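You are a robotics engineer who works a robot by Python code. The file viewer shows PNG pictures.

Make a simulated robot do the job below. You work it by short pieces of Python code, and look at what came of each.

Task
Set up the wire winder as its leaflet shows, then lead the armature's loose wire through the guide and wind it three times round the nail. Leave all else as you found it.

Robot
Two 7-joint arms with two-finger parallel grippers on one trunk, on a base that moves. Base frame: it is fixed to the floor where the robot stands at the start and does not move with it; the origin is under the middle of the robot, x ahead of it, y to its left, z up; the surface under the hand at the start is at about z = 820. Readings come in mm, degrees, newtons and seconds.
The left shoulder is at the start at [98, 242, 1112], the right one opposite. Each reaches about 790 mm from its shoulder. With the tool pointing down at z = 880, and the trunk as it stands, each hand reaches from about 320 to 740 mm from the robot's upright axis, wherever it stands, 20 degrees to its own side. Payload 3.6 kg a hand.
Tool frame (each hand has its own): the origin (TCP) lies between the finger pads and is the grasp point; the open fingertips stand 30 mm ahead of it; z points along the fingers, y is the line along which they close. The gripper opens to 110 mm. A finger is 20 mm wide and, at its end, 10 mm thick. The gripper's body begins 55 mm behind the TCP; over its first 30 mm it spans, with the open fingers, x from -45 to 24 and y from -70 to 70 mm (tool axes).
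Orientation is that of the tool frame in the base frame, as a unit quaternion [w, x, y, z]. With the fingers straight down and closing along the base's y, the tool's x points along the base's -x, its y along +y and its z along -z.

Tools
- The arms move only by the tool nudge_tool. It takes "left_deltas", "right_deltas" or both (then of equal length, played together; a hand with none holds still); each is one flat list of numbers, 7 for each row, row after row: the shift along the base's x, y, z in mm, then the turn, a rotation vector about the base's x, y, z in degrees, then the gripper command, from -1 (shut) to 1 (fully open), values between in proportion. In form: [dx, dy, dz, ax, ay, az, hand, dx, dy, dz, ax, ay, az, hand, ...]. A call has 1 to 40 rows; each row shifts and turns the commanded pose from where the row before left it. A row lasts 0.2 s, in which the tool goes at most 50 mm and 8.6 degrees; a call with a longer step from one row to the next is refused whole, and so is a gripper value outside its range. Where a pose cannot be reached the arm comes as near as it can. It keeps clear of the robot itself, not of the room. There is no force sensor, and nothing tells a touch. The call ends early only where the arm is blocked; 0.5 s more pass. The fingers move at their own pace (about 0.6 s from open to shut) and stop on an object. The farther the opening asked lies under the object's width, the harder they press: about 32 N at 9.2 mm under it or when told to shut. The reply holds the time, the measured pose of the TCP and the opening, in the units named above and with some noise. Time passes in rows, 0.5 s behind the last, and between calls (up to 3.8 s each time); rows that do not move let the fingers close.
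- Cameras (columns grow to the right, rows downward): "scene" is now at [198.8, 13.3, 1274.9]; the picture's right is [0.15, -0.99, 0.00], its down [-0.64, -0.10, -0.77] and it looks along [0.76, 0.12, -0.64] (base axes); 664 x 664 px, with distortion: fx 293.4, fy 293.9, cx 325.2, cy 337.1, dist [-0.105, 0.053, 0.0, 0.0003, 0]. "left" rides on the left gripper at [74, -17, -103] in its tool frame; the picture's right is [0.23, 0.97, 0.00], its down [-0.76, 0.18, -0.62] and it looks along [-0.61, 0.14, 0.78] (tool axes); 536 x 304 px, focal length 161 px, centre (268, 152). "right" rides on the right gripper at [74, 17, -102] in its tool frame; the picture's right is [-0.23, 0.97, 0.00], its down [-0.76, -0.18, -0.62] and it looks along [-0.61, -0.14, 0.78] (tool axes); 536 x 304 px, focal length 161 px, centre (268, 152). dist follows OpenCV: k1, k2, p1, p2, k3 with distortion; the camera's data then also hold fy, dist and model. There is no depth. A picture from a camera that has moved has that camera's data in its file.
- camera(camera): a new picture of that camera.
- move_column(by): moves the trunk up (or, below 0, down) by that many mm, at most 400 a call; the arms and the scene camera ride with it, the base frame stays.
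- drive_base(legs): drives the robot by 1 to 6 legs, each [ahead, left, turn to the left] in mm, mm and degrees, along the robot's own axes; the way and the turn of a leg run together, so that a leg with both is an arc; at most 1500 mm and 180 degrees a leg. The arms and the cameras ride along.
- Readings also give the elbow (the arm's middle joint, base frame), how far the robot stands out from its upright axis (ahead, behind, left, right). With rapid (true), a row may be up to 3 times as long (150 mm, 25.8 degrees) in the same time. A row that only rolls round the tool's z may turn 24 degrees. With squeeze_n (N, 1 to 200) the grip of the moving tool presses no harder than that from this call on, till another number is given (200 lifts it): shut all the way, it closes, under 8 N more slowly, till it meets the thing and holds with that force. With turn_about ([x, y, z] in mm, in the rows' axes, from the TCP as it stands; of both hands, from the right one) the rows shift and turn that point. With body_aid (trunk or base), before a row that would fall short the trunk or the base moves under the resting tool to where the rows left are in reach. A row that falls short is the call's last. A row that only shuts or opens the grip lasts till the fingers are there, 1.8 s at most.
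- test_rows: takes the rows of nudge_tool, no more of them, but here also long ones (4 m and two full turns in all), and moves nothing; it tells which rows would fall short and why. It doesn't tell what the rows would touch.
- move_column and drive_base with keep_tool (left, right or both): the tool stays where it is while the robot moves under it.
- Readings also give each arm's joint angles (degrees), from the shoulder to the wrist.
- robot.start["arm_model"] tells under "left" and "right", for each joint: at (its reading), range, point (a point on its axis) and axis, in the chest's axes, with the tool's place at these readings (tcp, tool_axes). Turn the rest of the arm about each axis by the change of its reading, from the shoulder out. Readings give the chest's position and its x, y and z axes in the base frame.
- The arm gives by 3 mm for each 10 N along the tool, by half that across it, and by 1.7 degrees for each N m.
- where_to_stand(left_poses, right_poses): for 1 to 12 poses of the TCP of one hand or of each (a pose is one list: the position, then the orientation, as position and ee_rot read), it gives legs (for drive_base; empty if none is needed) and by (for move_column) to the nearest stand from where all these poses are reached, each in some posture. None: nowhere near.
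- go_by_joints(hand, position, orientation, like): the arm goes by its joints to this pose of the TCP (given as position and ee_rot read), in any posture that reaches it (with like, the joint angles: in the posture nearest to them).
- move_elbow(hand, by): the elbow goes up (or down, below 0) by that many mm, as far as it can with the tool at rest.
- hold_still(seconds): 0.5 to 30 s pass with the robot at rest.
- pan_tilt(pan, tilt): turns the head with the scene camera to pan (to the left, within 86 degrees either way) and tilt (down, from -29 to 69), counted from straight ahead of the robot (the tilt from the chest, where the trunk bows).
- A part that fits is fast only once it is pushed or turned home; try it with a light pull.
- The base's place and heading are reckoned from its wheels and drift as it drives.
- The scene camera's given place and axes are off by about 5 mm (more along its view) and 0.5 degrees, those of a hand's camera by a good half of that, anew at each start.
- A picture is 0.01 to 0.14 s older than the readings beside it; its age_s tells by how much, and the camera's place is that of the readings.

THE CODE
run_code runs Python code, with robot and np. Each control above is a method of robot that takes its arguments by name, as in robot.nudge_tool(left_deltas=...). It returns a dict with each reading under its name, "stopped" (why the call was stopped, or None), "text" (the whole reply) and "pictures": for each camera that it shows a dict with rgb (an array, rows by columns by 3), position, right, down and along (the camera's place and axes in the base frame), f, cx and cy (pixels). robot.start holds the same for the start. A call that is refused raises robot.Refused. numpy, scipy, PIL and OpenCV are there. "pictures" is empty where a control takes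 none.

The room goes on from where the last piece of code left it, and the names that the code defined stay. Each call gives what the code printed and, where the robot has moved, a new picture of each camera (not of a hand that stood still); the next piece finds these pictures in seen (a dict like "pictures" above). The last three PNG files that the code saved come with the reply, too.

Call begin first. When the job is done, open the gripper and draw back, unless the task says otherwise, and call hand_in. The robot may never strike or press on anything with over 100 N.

Request:
begin()

```text
The code runs in /workdir/runs/start0.
clock: 0.0
left_position: [457.2, 263.6, 1122.4]
left_ee_rot: [0.001, 0.001, 1.0, 0.0]
left_grip_width: 110.2
left_joint angles: [137.5, 52.9, -97.2, 105.6, 163.7, -131.1, 102.4]
left_elbow: [270.7, 471.7, 1231.4]
right_position: [396.1, -109.3, 1102.9]
right_ee_rot: [-0.001, 0.0, 1.0, 0.0]
right_grip_width: 110.2
right_joint angles: [135.2, 33.6, -91.3, 114.7, -96.4, 114.9, -136.2]
right_elbow: [330.0, -387.9, 1259.2]
trunk travel left (down, up): [-229.0, 534.0]
robot x, y, heading: [2.2, -1.6, -0.1]
stands out: [510.0, 270.0, 542.0, 449.0]
chest position: [78.4, -0.1, 1115.9]
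chest axes: [[0.9757, 0.0, -0.219], [0.0, 1.0, -0.0001], [0.219, 0.0001, 0.9757]]
head pan, tilt: [8.7, 40.1]
at 0 s; pictures: scene, right, left
```

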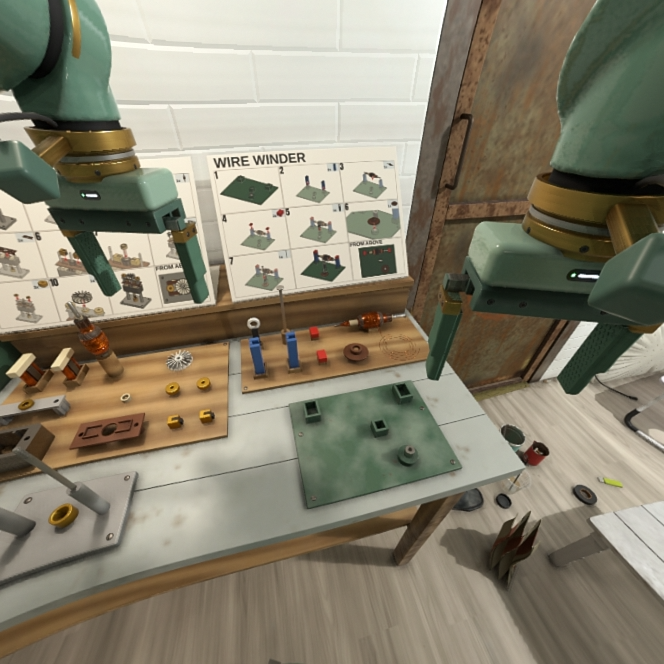

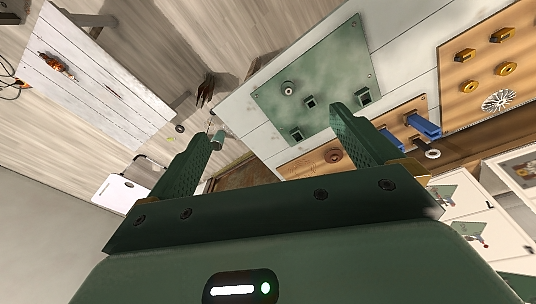

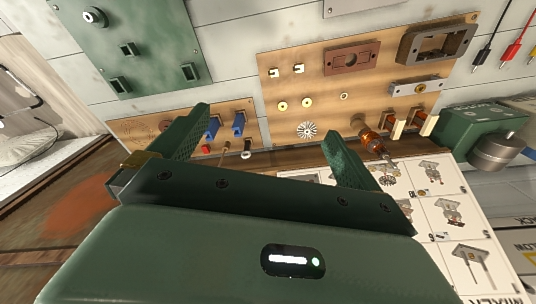

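```python
import numpy as np, cv2
from PIL import Image
print(robot.start.keys())
P=robot.start['pictures']
for k,v in P.items():
    print(k,{a:(b if a!='rgb' else b.shape) for a,b in v.items()})
def crop(pic,x0,y0,x1,y1,s=4,name='c.png'):
    im=pic['rgb'] if isinstance(pic,dict) else pic
    c=im[y0:y1,x0:x1]
    c=cv2.resize(c,None,fx=s,fy=s,interpolation=cv2.INTER_CUBIC)
    Image.fromarray(c).save(name)
crop(P['scene'],200,140,420,310,5,'a.png')
crop(P['scene'],220,280,480,520,4,'b.png')
print(robot.start['arm_model'])
```

```text
dict_keys(['stopped', 'text', 'clock', 'left_position', 'left_ee_rot', 'left_grip_width', 'left_joint angles', 'left_elbow', 'right_position', 'right_ee_rot', 'right_grip_width', 'right_joint angles', 'right_elbow', 'trunk travel left (down, up)', 'robot x, y, heading', 'stands out', 'chest position', 'chest axes', 'head pan, tilt', 'pictures', 'arm_model'])
scene {'position': array([ 198.8,   13.3, 1274.9]), 'right': array([ 0.1507, -0.9886,  0.    ]), 'down': array([-0.6366, -0.097 , -0.7651]), 'along': array([ 0.7563,  0.1153, -0.6439]), 'f': 293.4, 'cx': 325.2, 'cy': 337.1, 'fy': 293.9, 'dist': array([-0.105 ,  0.053 ,  0.    ,  0.0003,  0.    ]), 'model': 'radial', 'age_s': 0.109, 'rgb': (664, 664, 3)}
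right {'position': array([ 323.9,  -92.3, 1204.9]), 'right': array([2.271e-01, 9.738e-01, 3.000e-04]), 'down': array([ 0.7626, -0.178 ,  0.6219]), 'along': array([ 0.6057, -0.1411, -0.7831]), 'f': 160.8, 'cx': 268.0, 'cy': 152.0, 'age_s': 0.108, 'rgb': (304, 536, 3)}
left {'position': array([ 379.8,  246.2, 1224.4]), 'right': array([-2.270e-01,  9.739e-01,  4.000e-04]), 'down': array([0.7619, 0.1773, 0.623 ]), 'along': array([ 0.6066,  0.1417, -0.7823]), 'f': 160.8, 'cx': 268.0, 'cy': 152.0, 'age_s': 0.108, 'rgb': (304, 536, 3)}
{'left': {'at': [137.47, 52.94, -97.19, 105.61, 163.74, -131.14, 102.36], 'range': [[-66.0, 170.0], [-23.0, 147.0], [-147.0, 147.0], [2.0, 144.0], [-164.0, 164.0], [-164.0, 164.0], [-172.0, 172.0]], 'point': [[19.3, 173.6, 0.2], [19.3, 241.6, 0.2], [57.4, 316.3, 41.8], [164.6, 473.2, 153.4], [226.5, 418.0, 203.1], [323.3, 263.2, 273.8], [335.4, 263.2, 220.2]], 'axis': [[0.0, -1.0, -0.0001], [-0.7374, -0.0001, 0.6755], [-0.407, -0.798, -0.4444], [0.6642, 0.0754, -0.7438], [-0.4944, 0.7906, -0.3613], [-0.9353, 0.1854, 0.3013], [-0.2205, 0.0003, 0.9754]], 'slides': [False, False, False, False, False, False, False], 'tcp': [365.2, 263.2, 88.5], 'tool_axes': [[-0.9754, -0.0001, -0.2205], [0.0, 1.0, -0.0003], [0.2205, -0.0003, -0.9754]]}, 'right': {'at': [135.18, 33.6, -91.32, 114.74, -96.4, 114.88, -136.21], 'range': [[-66.0, 170.0], [-23.0, 147.0], [-147.0, 147.0], [2.0, 144.0], [-164.0, 164.0], [-164.0, 164.0], [-172.0, 172.0]], 'point': [[19.3, -173.8, 0.1], [19.3, -241.8, 0.1], [74.2, -293.6, 55.5], [214.2, -390.2, 195.5], [246.1, -303.6, 224.5], [270.2, -110.2, 243.0], [282.2, -110.2, 189.3]], 'axis': [[0.0, -1.0, -0.0001], [0.7097, 0.0001, -0.7045], [0.5868, -0.5535, 0.5911], [-0.7005, 0.0191, 0.7134], [0.1233, 0.9879, 0.0946], [-0.4756, 0.6249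, -0.6191], [0.2186, 0.0, -0.9758]], 'slides': [False, False, False, False, False, False, False], 'tcp': [311.8, -110.2, 57.6], 'tool_axes': [[-0.9758, -0.0004, -0.2186], [-0.0004, 1.0, -0.0001], [0.2186, 0.0, -0.9758]]}}
at 0 s; pictures: a.png, b.png
```

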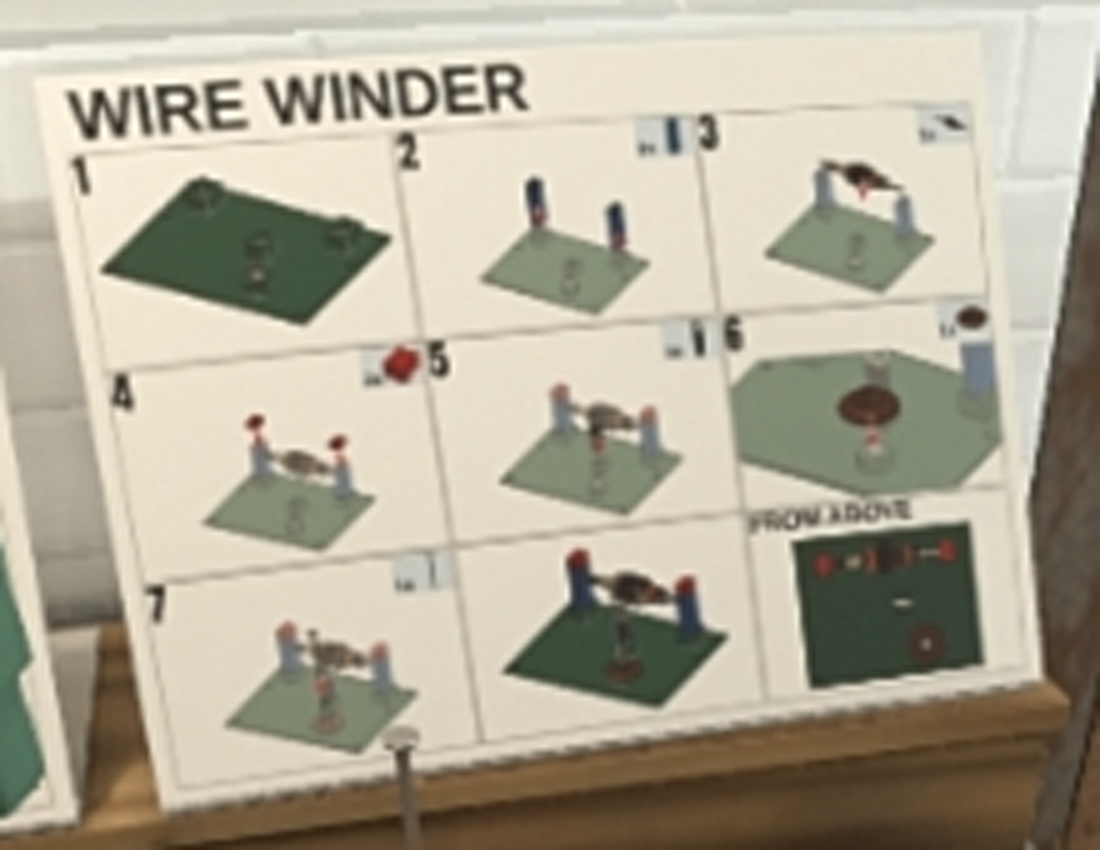

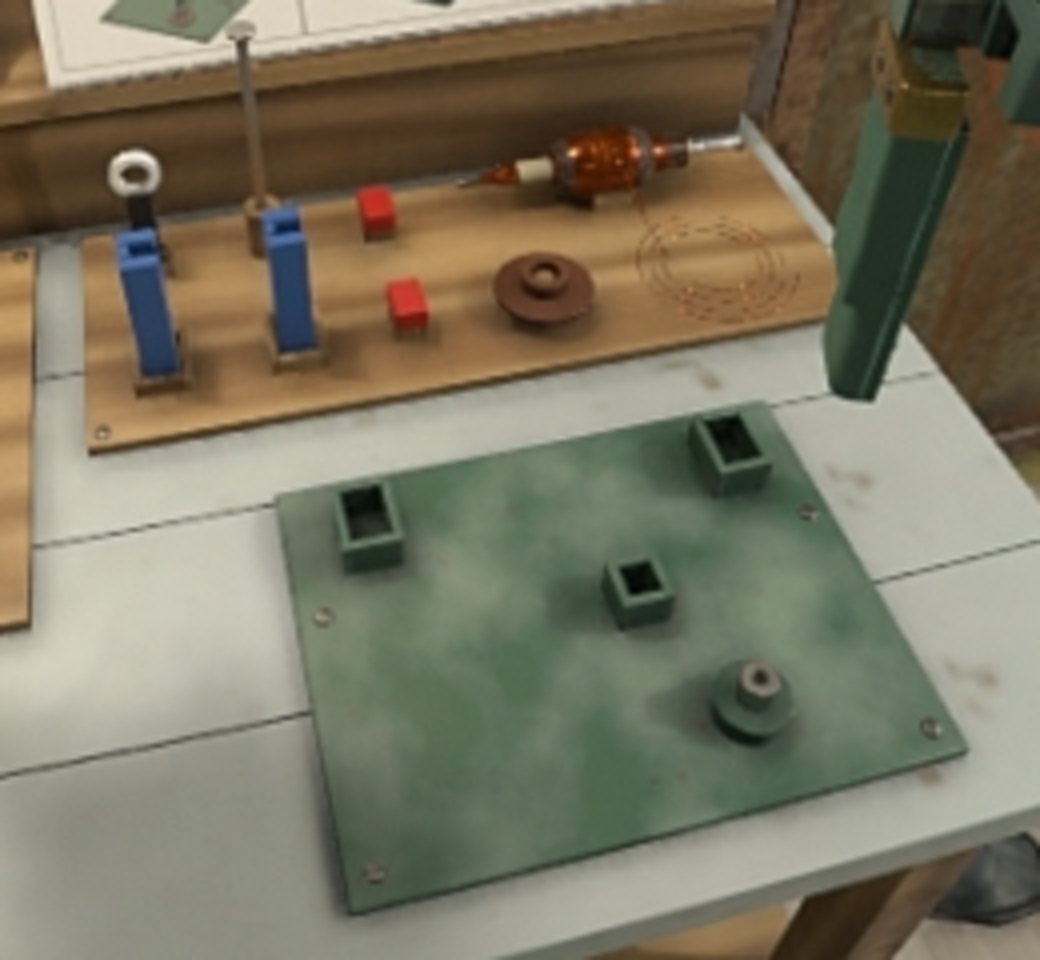

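```python
import time
from scipy.spatial.transform import Rotation as Rot
def K_of(p):
    return np.array([[p['f'],0,p['cx']],[0,p.get('fy',p['f']),p['cy']],[0,0,1.]])
def D_of(p):
    return np.array(p.get('dist',np.zeros(5)),float)
def Rc(p):
    R=np.stack([p['right'],p['down'],p['along']],1).astype(float)
    u,s,vt=np.linalg.svd(R); return u@vt
def ray(p,u,v):
    xy=cv2.undistortPointsIter(np.array([[[u,v]]],float),K_of(p),D_of(p),None,None,(cv2.TERM_CRITERIA_COUNT|cv2.TERM_CRITERIA_EPS,100,1e-9))[0,0]
    d=Rc(p)@np.array([xy[0],xy[1],1.]); return np.array(p['position'],float), d/np.linalg.norm(d)
def bp(p,u,v,z):
    o,d=ray(p,u,v); return o+d*(z-o[2])/d[2]
def proj(p,X):
    X=np.atleast_2d(np.array(X,float))
    Xc=(X-p['position'])@Rc(p)
    uv,_=cv2.projectPoints(Xc,np.zeros(3),np.zeros(3),K_of(p),D_of(p))
    return uv[:,0,:].squeeze()
def tri(obs):
    A=np.zeros((3,3));b=np.zeros(3)
    for p,u,v in obs:
        o,d=ray(p,u,v); M=np.eye(3)-np.outer(d,d); A+=M;b+=M@o
    X=np.linalg.solve(A,b)
    return X,[np.round(proj(p,X)-[u,v],1) for p,u,v in obs]
np.set_printoptions(precision=1,suppress=True,linewidth=160)
S=P['scene']
for n,(u,v) in dict(pl_fl=(289.2,404),pl_fr=(411.5,380.5),pl_nr=(462,467),pl_nl=(307.5,508),tray_nl=(242.5,393),tray_fl=(241,339),tray_fr=(405,317),postA=(260,376),postB=(294,371),cap1=(315,339),cap2=(323,364),disc=(356,356),arm=(372,330),coil=(400,347),nail=(286,343),table_nr=(525,467),leaf_bl=(232,302),leaf_br=(409,276)).items():
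    print(n,bp(S,u,v,823))
```

```text
pl_fl [525.2 132.  823. ]
pl_fr [ 619.7 -101.8  823. ]
pl_nr [ 442.9 -171.7  823. ]
pl_nl [348.3  61.9 823. ]
tray_nl [536.3 229.6 823. ]
tray_fl [692.2 292.5 823. ]
tray_fr [ 842.  -100.6  823. ]
postA [585.2 209.4 823. ]
postB [610.1 142.6 823. ]
cap1 [719.  117.1 823. ]
cap2 [639.9  85.3 823. ]
disc [675.5  16.6 823. ]
arm [773.9 -15.9 823. ]
coil [720.6 -82.3 823. ]
nail [694.6 181.7 823. ]
table_nr [ 456.  -274.6  823. ]
leaf_bl [841.9 377.8 823. ]
leaf_br [1072.8 -127.2  823. ]
at 0 s; pictures: none, as the robot has not moved
```

```python
r=robot.pan_tilt(pan=-60,tilt=55)
print(r['text'])
p1=robot.camera(camera='scene')['pictures']['scene']; Image.fromarray(p1['rgb']).save('a.png')
r=robot.pan_tilt(pan=10,tilt=69)
p2=robot.camera(camera='scene')['pictures']['scene']; Image.fromarray(p2['rgb']).save('b.png')
r=robot.pan_tilt(pan=0,tilt=40)
```

```text
clock: 1.8
left_position: [457.5, 263.6, 1122.4]
left_ee_rot: [0.0, 0.001, 1.0, 0.0]
left_grip_width: 110.2
left_joint angles: [137.5, 52.9, -97.2, 105.5, 163.8, -131.2, 102.3]
left_elbow: [272.2, 475.3, 1229.4]
right_position: [396.0, -109.4, 1103.3]
right_ee_rot: [-0.001, 0.0, 1.0, 0.0]
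right_grip_width: 110.2
right_joint angles: [135.2, 33.6, -91.3, 114.7, -96.4, 114.9, -136.3]
right_elbow: [330.0, -387.9, 1259.2]
trunk travel left (down, up): [-229.0, 534.0]
robot x, y, heading: [2.2, -1.6, -0.1]
stands out: [511.0, 270.0, 542.0, 449.0]
chest position: [78.4, -0.1, 1115.9]
chest axes: [[0.9757, 0.0, -0.219], [0.0, 1.0, -0.0001], [0.219, 0.0001, 0.9757]]
head pan, tilt: [-60.0, 54.9]
at 5 s; pictures: scene, a.png, b.png
```

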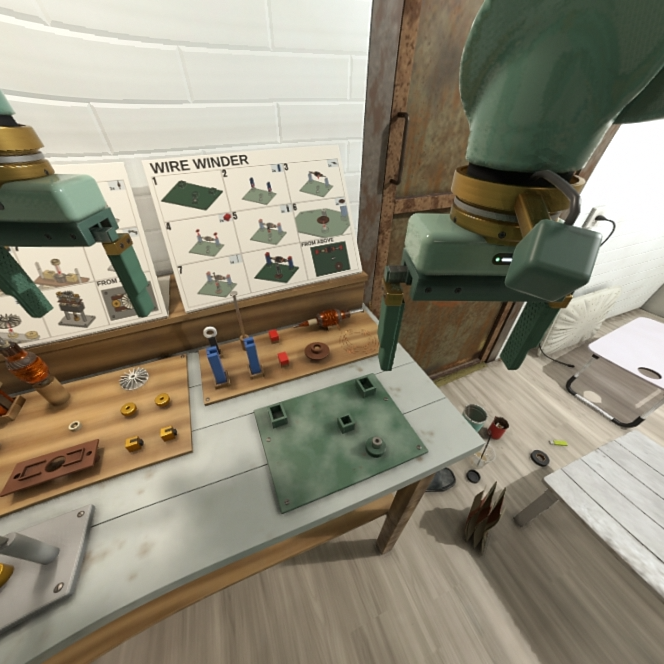

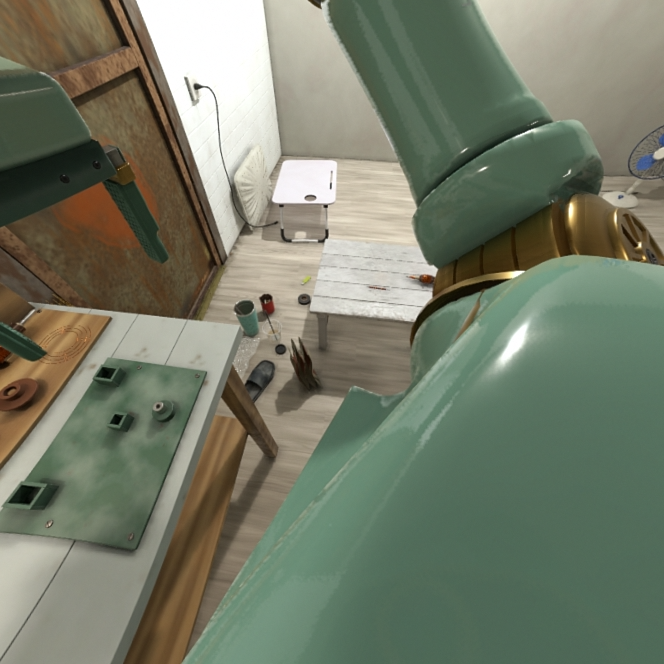

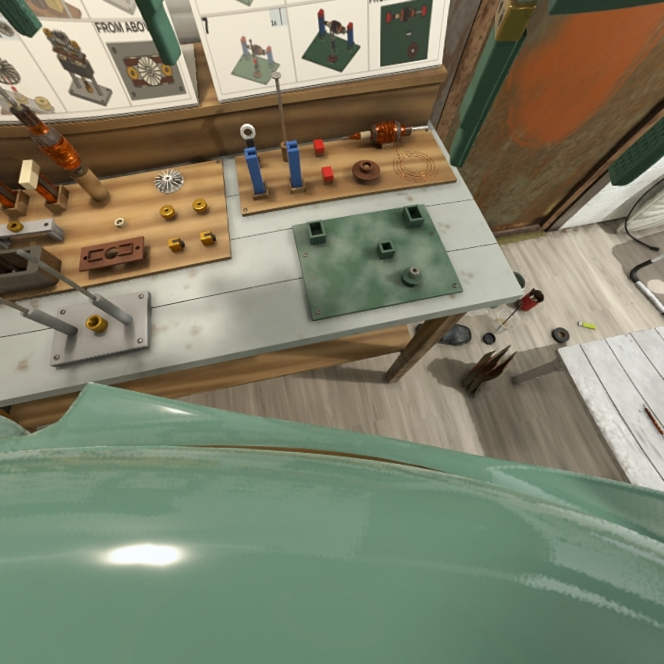

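```python
print(p1['position'],p2['position'])
X,e=tri([(p1,311,311),(p2,558,349),(S,590,518)]);print('white table corner',X,e)
print('leg foot',bp(p2,514,381,0),bp(p1,323,346,0),bp(S,551,561,0))
print('leaves',bp(p2,470,390,0),bp(p1,312,388,0),bp(S,503,585,0))
print('bench leg',bp(p2,390,381,0),bp(p1,274,456,0),bp(S,400,563,0))
for z in (350,400,450):
    print(z,bp(p2,558,349,z),bp(p2,630,482,z),bp(p1,311,311,z),bp(p1,412,321,z))
th=np.radians(21.6);U=np.array([np.cos(th),np.sin(th),0]);V=np.array([-np.sin(th),np.cos(th),0])
def uv(X): return np.array([X@U,X@V,X[2]])
print(uv(bp(p2,514,381,0)),uv(bp(p2,470,390,0)),uv(bp(p2,390,381,0)))
```

```text
[ 149.1  -64.2 1253.8] [ 168.4   10.  1237.9]
white table corner [ 585.7 -691.7  363.1] [array([-2.2, -2.1]), array([-0.7,  2.3]), array([0.2, 1.6])]
leg foot [ 581.4 -767.2    0. ] [ 570.2 -773.     0. ] [ 573.7 -758.5   -0. ]
leaves [ 508.6 -567.3    0. ] [ 496.7 -544.8    0. ] [ 475.9 -565.6   -0. ]
bench leg [ 490.6 -216.7    0. ] [ 472.2 -202.6    0. ] [ 484.4 -216.6    0. ]
350 [ 600.9 -705.7  350. ] [ 225.6 -852.8  350. ] [ 578.9 -696.1  350. ] [ 207.3 -852.5  350. ]
400 [ 576.6 -665.4  400. ] [ 222.4 -804.2  400. ] [ 555.1 -661.2  400. ] [ 204.1 -808.9  400. ]
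450 [ 552.2 -625.1  450. ] [ 219.2 -755.6  450. ] [ 531.3 -626.2  450. ] [ 200.9 -765.3  450. ]
[ 258.2 -927.3    0. ] [ 264.  -714.7    0. ] [ 376.4 -382.1    0. ]
at 5 s; pictures: none, as the robot has not moved
```

```python
r=robot.drive_base(legs=[[0,0,21.7],[0,-170,0]])
print(r['text'])
r=robot.pan_tilt(pan=0,tilt=35)
```

```text
clock: 7.9
left_position: [390.0, 251.3, 1121.8]
left_ee_rot: [-0.001, -0.185, 0.983, 0.0]
left_grip_width: 110.2
left_joint angles: [137.5, 52.9, -97.2, 105.5, 163.8, -131.2, 102.3]
left_elbow: [144.3, 381.2, 1226.5]
right_position: [471.6, -119.5, 1103.1]
right_ee_rot: [-0.001, -0.185, 0.983, 0.0]
right_grip_width: 110.2
right_joint angles: [135.2, 33.6, -91.3, 114.7, -96.4, 114.9, -136.3]
right_elbow: [511.8, -400.3, 1260.2]
trunk travel left (down, up): [-229.0, 534.0]
robot x, y, heading: [61.3, -158.7, 21.6]
stands out: [511.0, 303.0, 541.0, 450.0]
chest position: [134.6, -131.4, 1116.5]
chest axes: [[0.9089, 0.3549, -0.219], [-0.3636, 0.9315, 0.0007], [0.2042, 0.079, 0.9757]]
head pan, tilt: [0.0, 40.1]
at 9 s; pictures: scene, right, left
```

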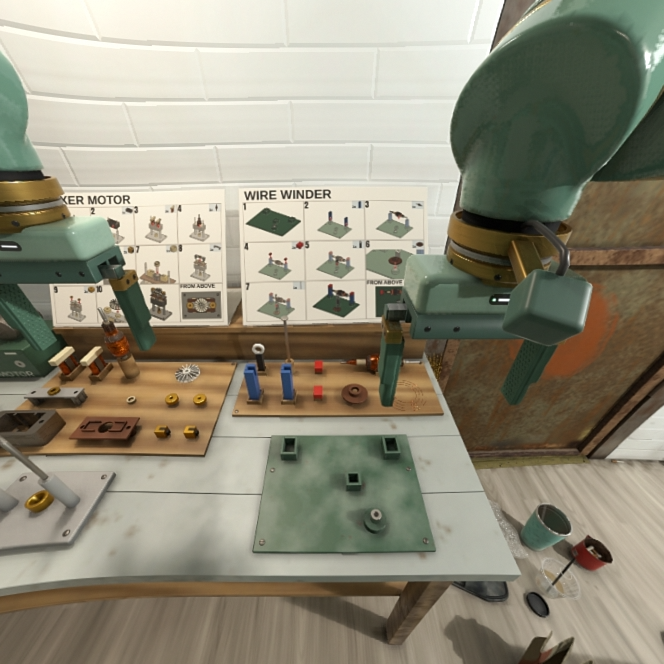

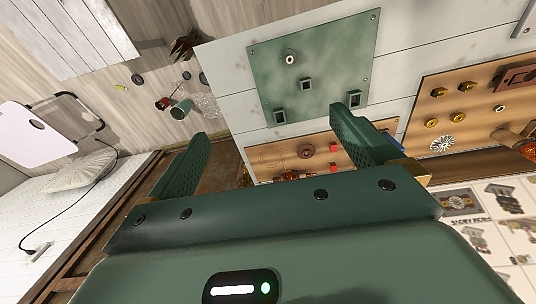

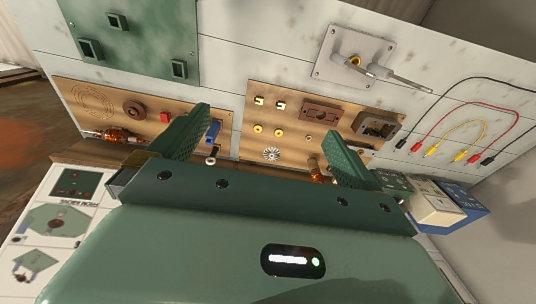

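```python
TH=np.radians(21.6)
RW=Rot.from_euler('z',TH).as_matrix()   # W->base
def W(p):
    q=dict(p)
    for k in ('position','right','down','along'): q[k]=RW.T@np.array(p[k],float)
    return q
def q2R(q): return Rot.from_quat([q[1],q[2],q[3],q[0]]).as_matrix()
def R2q(R):
    q=Rot.from_matrix(R).as_quat(); return [float(q[3]),float(q[0]),float(q[1]),float(q[2])]
ST={}
def upd(r):
    for k,v in r.items():
        if k not in('pictures','text'): ST[k]=v
    return r
def pose(h):
    return RW.T@np.array(ST[h+'_position'],float), RW.T@q2R(ST[h+'_ee_rot'])
def cam(c):
    r=robot.camera(camera=c); upd(r); return W(r['pictures'][c])
def save(p,name,s=1,box=None):
    im=p['rgb'] if isinstance(p,dict) else p
    if box is not None:
        x0,y0,x1,y1=box; im=im[max(y0,0):y1,max(x0,0):x1]
    if s!=1: im=cv2.resize(im,None,fx=s,fy=s,interpolation=cv2.INTER_CUBIC)
    Image.fromarray(im).save(name)
r=robot.camera(camera='scene'); print(r.keys()); print(r['text'])
upd(robot.hold_still(seconds=0.5))
S0=W(S);S1=W(r['pictures']['scene']);S2=W(p2)
print(S1['position'],S1['along'])
print(tri([(S0,232,302),(S1,244,325),(S2,218,103)]))
print(tri([(S0,207,155),(S1,238,187)]))
print(tri([(S0,396,146),(S1,428,186)]))
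print(tri([(S0,409,276),(S2,443,67)]))
print(pose('left'),pose('right'))
```

```text
dict_keys(['stopped', 'text', 'taken', 'pictures'])
taken
[ 201.6 -171.  1282.7] [ 0.8 -0.  -0.6]
(array([795.5,  24. , 902.5]), [array([-0.2, -0.5]), array([-0.4, -0.3]), array([1. , 1.3])])
(array([ 935.1,   26.7, 1187.8]), [array([-0.2, -0.7]), array([0.1, 0.6])])
(array([ 983.6, -426.7, 1185.6]), [array([-0. , -0.1]), array([-0. ,  0.1])])
(array([ 769. , -405.4,  930.9]), [array([ 0.1, -0. ]), array([-0.1,  0. ])])
(array([ 455.6,   89.8, 1121.5]), array([[-1.,  0., -0.],
       [ 0.,  1.,  0.],
       [ 0.,  0., -1.]])) (array([ 394.5, -280.6, 1103.4]), array([[-1.,  0., -0.],
       [ 0.,  1.,  0.],
       [ 0.,  0., -1.]]))
at 9 s; pictures: scene
```

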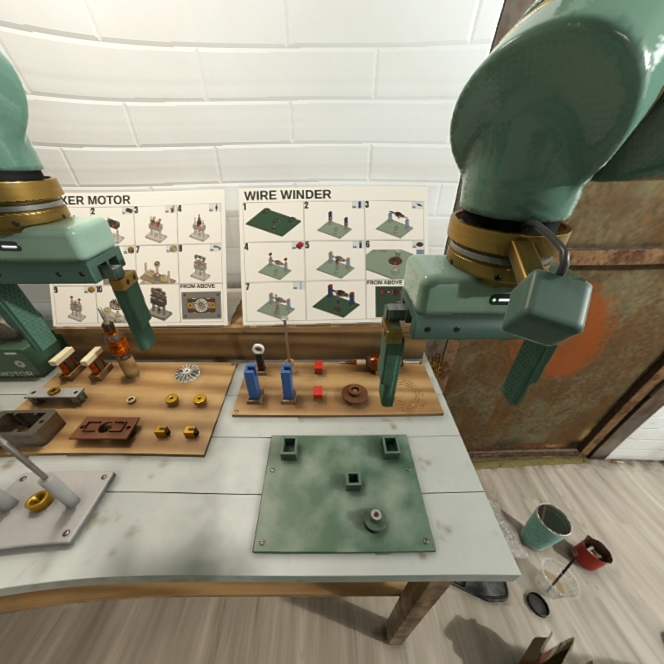

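```python
np.set_printoptions(precision=2,suppress=True,linewidth=160)
GR={'left':1.0,'right':1.0}
RD=np.array([[-1,0,0],[0,1,0],[0,0,-1.]])
def rz(a): return Rot.from_euler('z',a,degrees=True).as_matrix()
def ry(a): return Rot.from_euler('y',a,degrees=True).as_matrix()
def rx(a): return Rot.from_euler('x',a,degrees=True).as_matrix()
def ori(yaw=0,pitch=0): # pitch>0: fingers lean away from the camera side (forward at yaw 0)
    return rz(yaw)@ry(-pitch)@RD
def g_of(w): return float(np.clip(w/55.-1,-1,1))
def seg_rows(p0,R0,p1,R1,g,step=35,astep=7.5,n=None):
    dp=np.array(p1,float)-p0; rv=Rot.from_matrix(R1@R0.T).as_rotvec(degrees=True)
    if n is None: n=int(max(1,np.ceil(np.linalg.norm(dp)/step),np.ceil(np.linalg.norm(rv)/astep)))
    return [list(RW@dp/n)+list(RW@rv/n)+[g] for i in range(n)]
def flat(rows): return [float(x) for r in rows for x in r]
LAST={}
def send(h,rows,**kw):
    for i in range(0,len(rows),40):
        r=robot.nudge_tool(**{h+'_deltas':flat(rows[i:i+40])},**kw); upd(r); LAST['r']=r
        if r['stopped']:
            print('STOPPED',r['stopped']); return r
    return r
def plan(h,wps,g=None,step=35,astep=7.5):
    p0,R0=pose(h); rows=[]
    if g is None: g=GR[h]
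    for w in wps:
        p1=p0 if w[0] is None else np.array(w[0],float); R1=R0 if w[1] is None else w[1]
        rows+=seg_rows(p0,R0,p1,R1,g,step,astep); p0,R0=p1,R1
    return rows,p0,R0
def rep(h,p=None,R=None):
    pm,Rm=pose(h)
    s=f"{h} at {pm.round(1)} w={ST[h+'_grip_width']}"
    if p is not None: s+=f" err {(pm-p).round(1)} rot {Rot.from_matrix(Rm@R.T).as_rotvec(degrees=True).round(1)}"
    print(s,'j',ST[h+'_joint angles'])
def path(h,wps,g=None,step=35,astep=7.5,quiet=False,**kw):
    if g is not None: GR[h]=g
    rows,p,R=plan(h,wps,GR[h],step,astep)
    r=send(h,rows,**kw)
    if not quiet: rep(h,p,R)
    return r
def mv(h,p=None,R=None,g=None,**kw): return path(h,[(p,R)],g,**kw)
def test(h,wps):
    rows,p,R=plan(h,wps,None,1000,90)
    r=robot.test_rows(**{h+'_deltas':flat(rows)}); print(r['text']); return r
test('right',[([720,-280,1130],ori(0,45))])
test('left',[([720,-80,1130],ori(0,45))])
```

```text
every row is in reach
every row is in reach
at 9 s; pictures: scene
```

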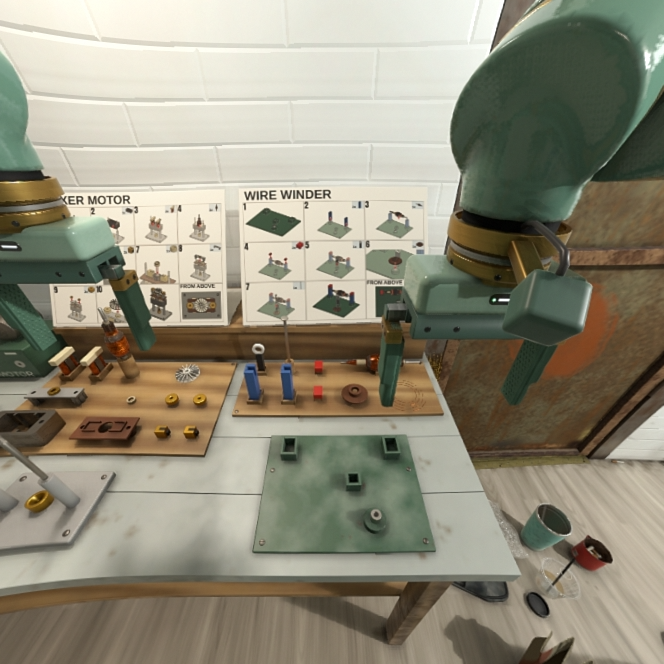

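```python
print(ori(0,45))
mv('right',[720,-260,1150],ori(0,45))
L1=cam('right')
save(L1['rgb'][::-1,::-1].copy(),'a.png',2.5)
```

```text
[[-0.71  0.    0.71]
 [ 0.    1.    0.  ]
 [-0.71  0.   -0.71]]
right at [ 719.4 -262.7 1150.3] w=110.2 err [-0.6 -2.7  0.3] rot [-0.1  0.4 -0.1] j [127.6, 13.3, -100.2, 62.9, -124.4, 81.2, -149.9]
at 12 s; pictures: scene, right, a.png
```

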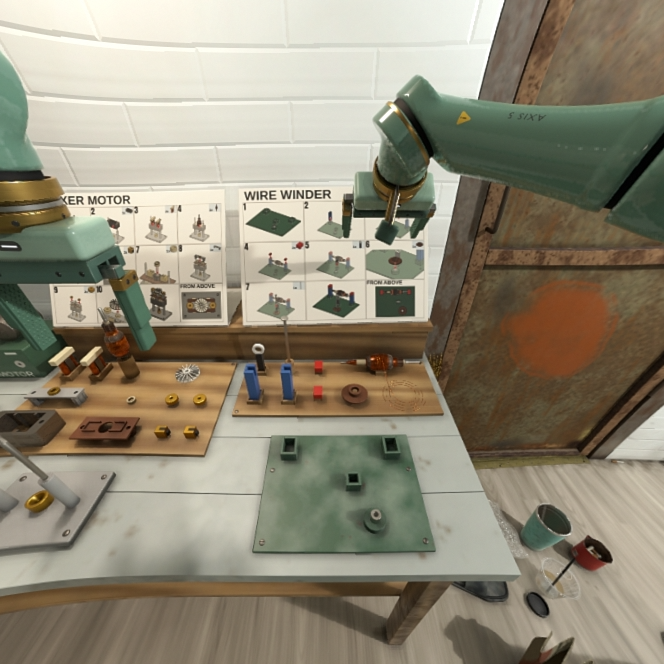

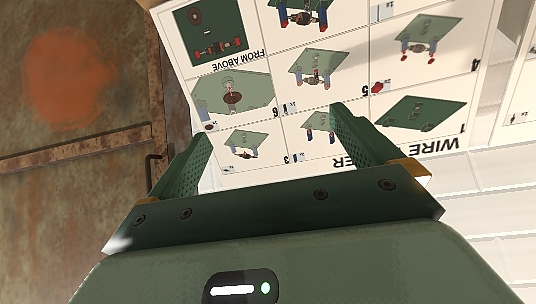

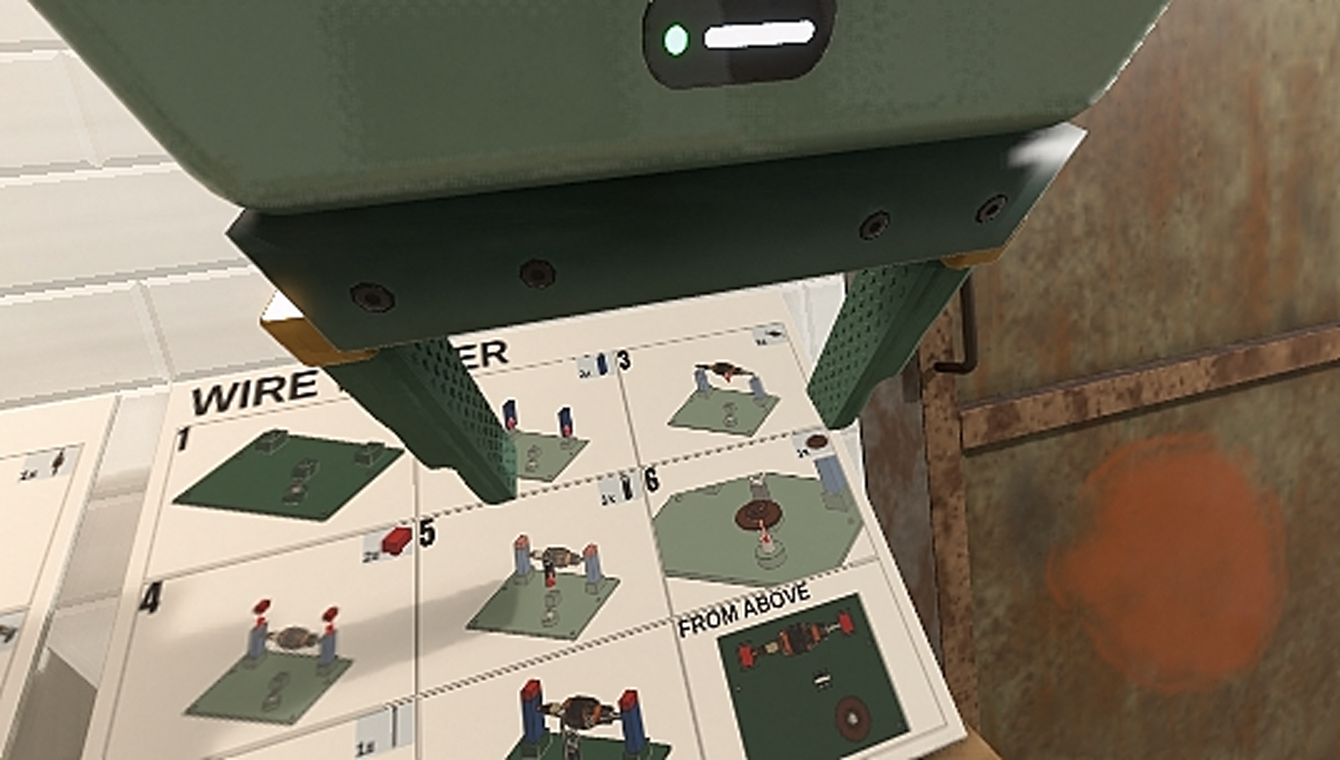

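```python
S3=cam('scene')
def fl(x,y,s=2.5): return (535-((x+.5)/s-.5),303-((y+.5)/s-.5))
A=tri([(S3,238,187),(L1,*fl(171,382)),(S0,207,155)]);print(A)
B=tri([(S3,427,321),(L1,*fl(967,735)),(S0,409,276)]);print(B)
C=tri([(S1,428,186),(L1,*fl(783,290)),(S0,396,146)]);print(C)
save(S3,'a.png',5,(230,180,440,335))
save(S3,'b.png',5,(225,310,450,430))
```

```text
(array([ 894.44,   19.76, 1190.72]), [array([-1.6,  1.9]), array([-1.2,  2.8]), array([1.1, 0.2])])
(array([ 761.02, -401.01,  933.7 ]), [array([-1.7,  0. ]), array([-2.3,  2. ]), array([0.1, 0.7])])
(array([ 965.56, -420.65, 1187.6 ]), [array([-0.1,  0.1]), array([ 0.8, -0.1]), array([ 0.8, -0.1])])
at 12 s; pictures: a.png, b.png
```

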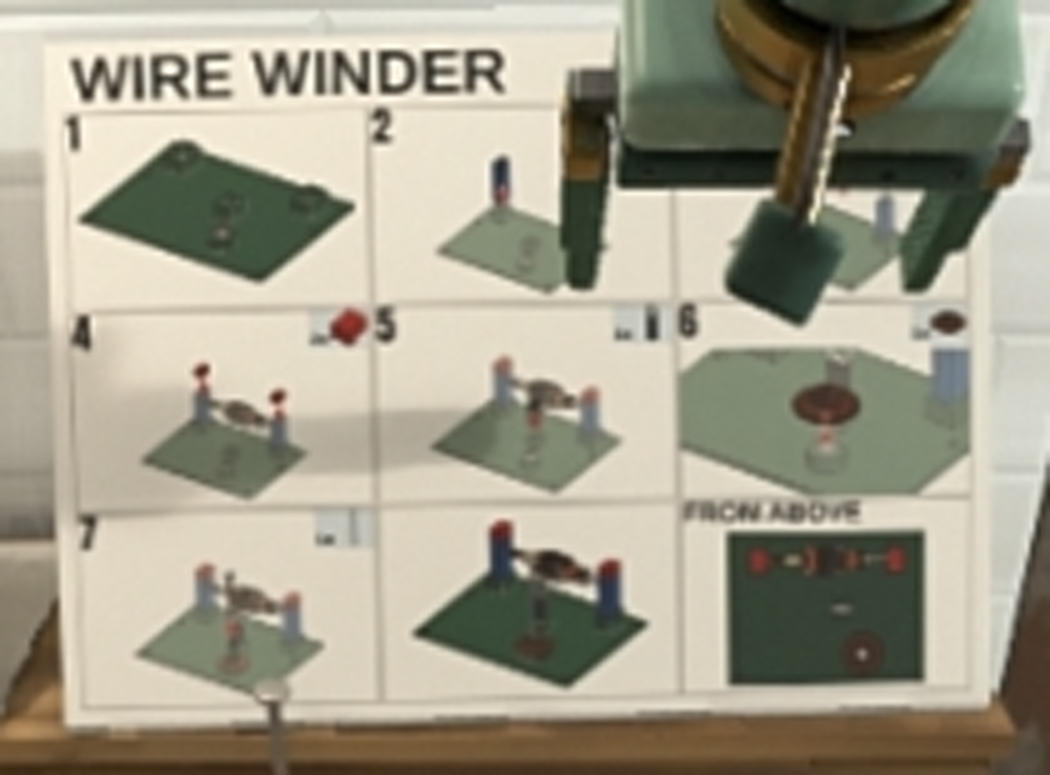

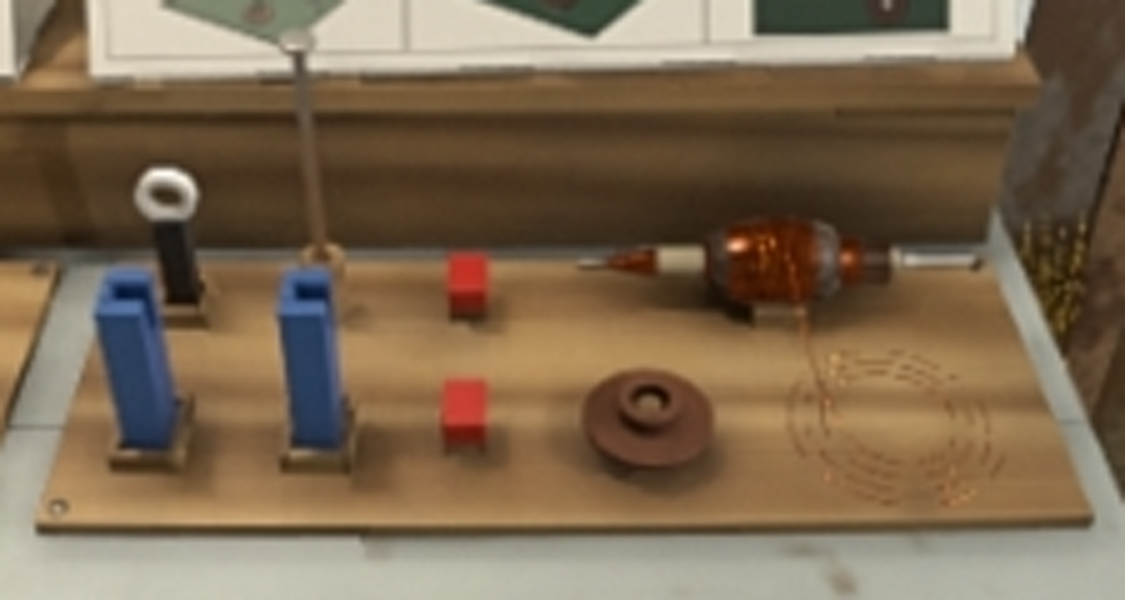

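```python
mv('right',[690,-260,1030],ori(0,45))
L2=cam('right')
save(L2['rgb'][::-1,::-1].copy(),'a.png',2.5)
```

```text
right at [ 689.4 -259.6 1030.8] w=110.2 err [-0.6  0.4  0.8] rot [-0.1 -0.6  0.3] j [119.8, 20.3, -104.7, 84.0, -138.0, 76.0, -128.4]
at 14 s; pictures: scene, right, a.png
```

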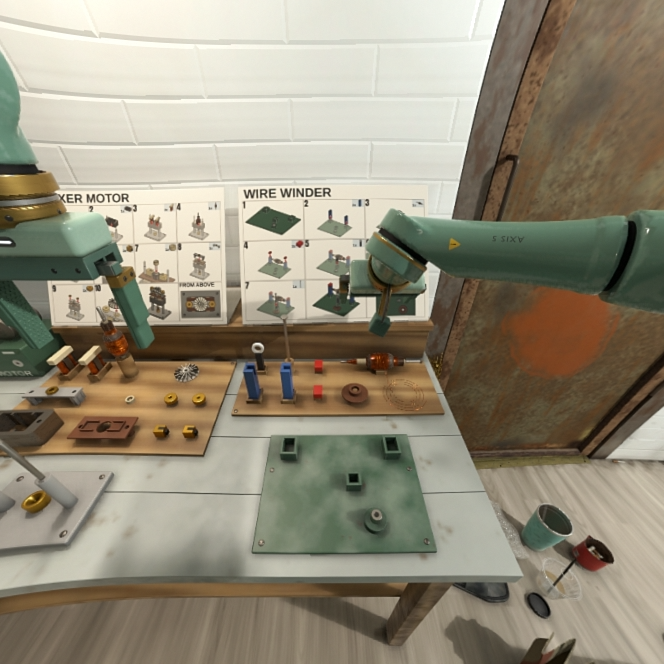

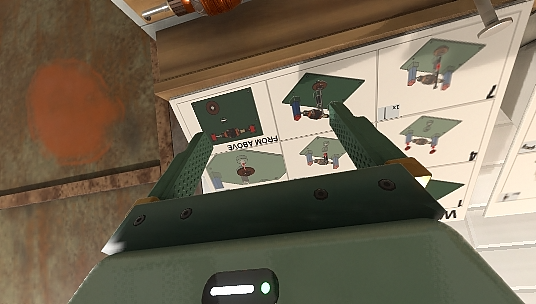

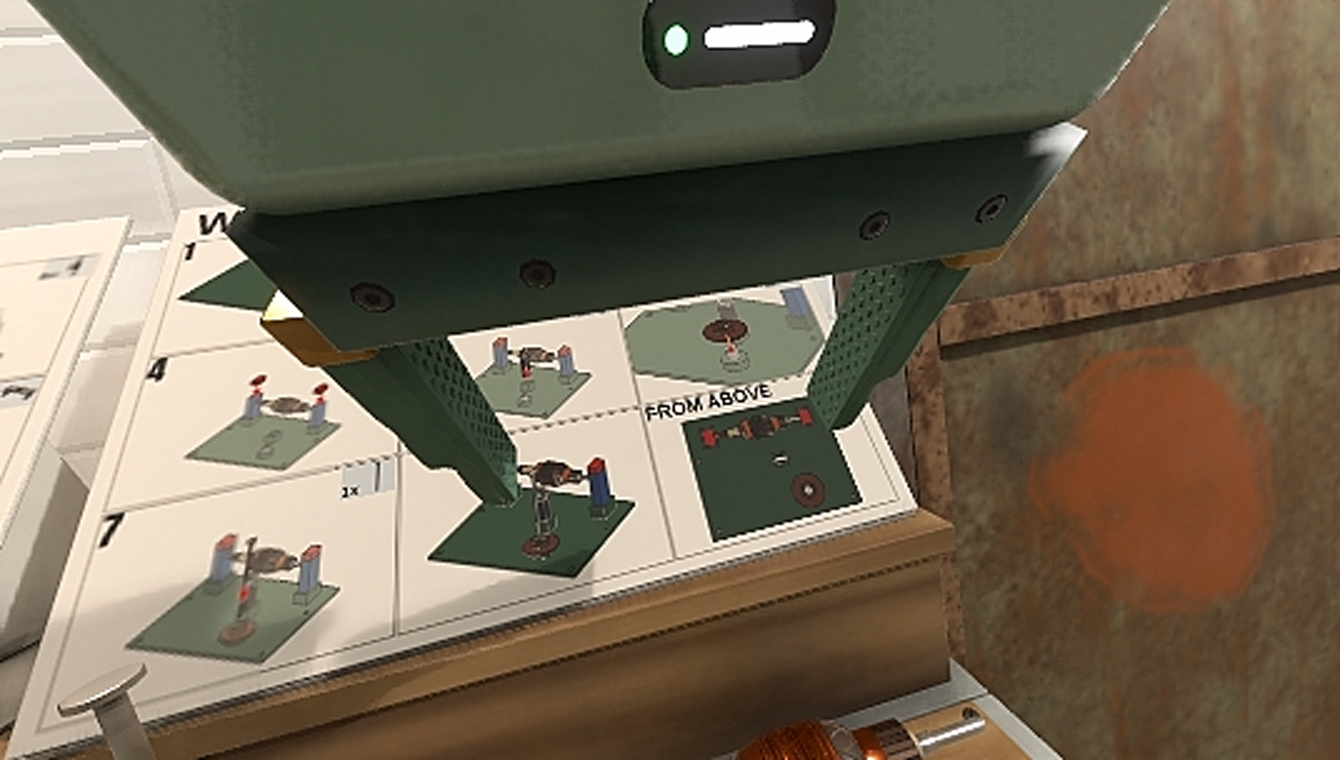

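```python
pts=[]
for a,b in [((967,735),(918,508)),((171,382),(181,210)),((174,501),(179,298)),((723,635),(684,423)),((856,593),(807,397)),((183,714),(185,457)),((573,641),(547,419)),((417,694),(398,454))]:
    X,e=tri([(L1,*fl(*a)),(L2,*fl(*b))]);print(X,e);pts.append(X)
pts=np.array(pts);c=pts.mean(0);n=np.linalg.svd(pts-c)[2][2];n*=-np.sign(n[0]);print(c,n,(pts-c)@n)
LC,LN=c,n
print('nail head',tri([(L2,*fl(104,690)),(S3,286,318.5),(S0,280,287.5)]))
```

```text
[ 763.88 -399.97  927.72] [array([0., 0.]), array([-0.,  0.])]
[ 903.87   30.35 1187.03] [array([-0.5,  0. ]), array([0.4, 0.1])]
[ 861.95   10.51 1118.47] [array([-0.,  0.]), array([0., 0.])]
[ 801.08 -280.82  994.04] [array([ 0.8, -0.1]), array([-0.7,  0.1])]
[ 804.24 -364.79  994.61] [array([ 2. , -0.2]), array([-1.9,  0.4])]
[ 808.65  -16.18 1025.78] [array([-0.5,  0.2]), array([ 0.5, -0. ])]
[ 806.24 -200.26 1010.92] [array([-0.4,  0.1]), array([ 0.3, -0.1])]
[ 803.19 -119.81 1007.37] [array([ 0., -0.]), array([-0.,  0.])]
[ 819.14 -167.62 1033.24] [-0.86 -0.03  0.51] [ 1.   -0.32  1.07 -0.84 -0.42  0.05  0.69 -1.23]
nail head (array([694.42, -90.6 , 979.87]), [array([-4.6,  6.5]), array([-2.6,  0.7]), array([2.3, 0.8])])
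at 14 s; pictures: none, as the robot has not moved
```

```python
CAMT={'right':(np.array([74,17,-102.]),),'left':(np.array([74,-17,-103.]),)}
def tool_cam(h,p):
    t,R=pose(h); return R.T@(p['position']-t),R.T@Rc(p)
CT={}
CT['right']=tool_cam('right',L2); CT['left']=tool_cam('left',cam('left'))
print(CT)
LR=np.cross([0,0,1.],LN);LR/=np.linalg.norm(LR)   # picture right
LU=np.cross(LN,LR)
print(LR,LU)
def rect(p,c,ex,ey,w,h,s):
    xs=(np.arange(int(w*s))/s-w/2);ys=(np.arange(int(h*s))/s-h/2)
    X=c+xs[None,:,None]*ex+ys[:,None,None]*ey
    q=proj(p,X.reshape(-1,3)).reshape(len(ys),len(xs),2).astype(np.float32)
    return cv2.remap(p['rgb'],q[...,0],q[...,1],cv2.INTER_CUBIC)
def leaf_pt(v,z):
    u=LC[0]-(LN[1]*(v-LC[1])+LN[2]*(z-LC[2]))/LN[0]; return np.array([u,v,z])
def leaf_view(h,v,z,pitch=52,gap=30):
    R=ori(0,pitch);ct,cR=CT[h]; d=R@cR@np.array([0,-85/161.,1]);d/=np.linalg.norm(d)
    X=leaf_pt(v,z)
    for dist in np.arange(120,300,2.):
        t=X-d*dist-R@ct
        tips=[t+R@np.array([a,b,30]) for a in(-10,10) for b in(-65,65)]+[t+R@np.array([-45,b,-55]) for b in(-70,70)]
        if min((q-LC)@LN for q in tips)>gap: break
    return t,R,X
ims=[]
for v,z in [(-325,965),(-200,965),(-200,1050),(-325,1050),(-325,1135),(-200,1135)]:
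    t,R,X=leaf_view('right',v,z); print(t)
    mv('right',t,R)
    p=cam('right'); ims.append(rect(p,X,LR,-LU,150,110,5))
Image.fromarray(np.hstack([ims[1],ims[0]])).save('a.png')
Image.fromarray(np.hstack([ims[2],ims[3]])).save('b.png')
Image.fromarray(np.hstack([ims[5],ims[4]])).save('c.png')
```

```text
{'right': (array([  72.8 ,   18.45, -101.39]), array([[-0.23, -0.76, -0.61],
       [ 0.97, -0.18, -0.14],
       [ 0.  , -0.62,  0.78]])), 'left': (array([  75.11,  -16.14, -102.26]), array([[ 0.23, -0.76, -0.61],
       [ 0.97,  0.18,  0.14],
       [ 0.  , -0.63,  0.78]]))}
[ 0.04 -1.    0.  ] [0.51 0.02 0.86]
[ 755.12 -335.94 1040.51]
right at [ 756.  -335.7 1039. ] w=110.2 err [ 0.9  0.3 -1.5] rot [ 0.3  0.2 -0.1] j [116.2, 25.5, -103.2, 73.1, -137.2, 63.2, -135.3]
[ 750.2  -210.94 1040.51]
right at [ 749.1 -212.5 1040.5] w=110.2 err [-1.1 -1.5 -0. ] rot [ 0.3  0.  -0. ] j [116.1, 7.0, -104.0, 62.3, -138.9, 68.7, -129.8]
[ 801.13 -210.94 1125.51]
right at [ 798.2 -208.9 1124.1] w=110.2 err [-2.9  2.  -1.4] rot [-0.3  0.2 -0.2] j [116.1, -16.1, -87.3, 8.2, -128.6, 65.4, -168.2]
[ 806.05 -335.94 1125.51]
right at [ 807.8 -337.8 1123.9] w=110.2 err [ 1.7 -1.8 -1.6] rot [-0.4  0.   0.1] j [119.1, 12.9, -98.2, 43.2, -122.2, 63.6, -160.0]
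[ 856.98 -335.94 1210.51]
right at [ 821.7 -337.8 1149.1] w=110.2 err [-35.3  -1.9 -61.4] rot [ 0.  -0.2  0.1] j [120.8, 4.0, -103.4, 24.4, -107.8, 61.5, -171.9]
[ 852.06 -210.94 1210.51]
right at [ 821.3 -330.  1151.4] w=110.2 err [ -30.8 -119.1  -59.1] rot [ 0.  -0.5  0. ] j [123.3, 1.2, -119.2, 22.1, -90.3, 57.7, -171.7]
at 22 s; pictures: scene, right, a.png, b.png, c.png
```

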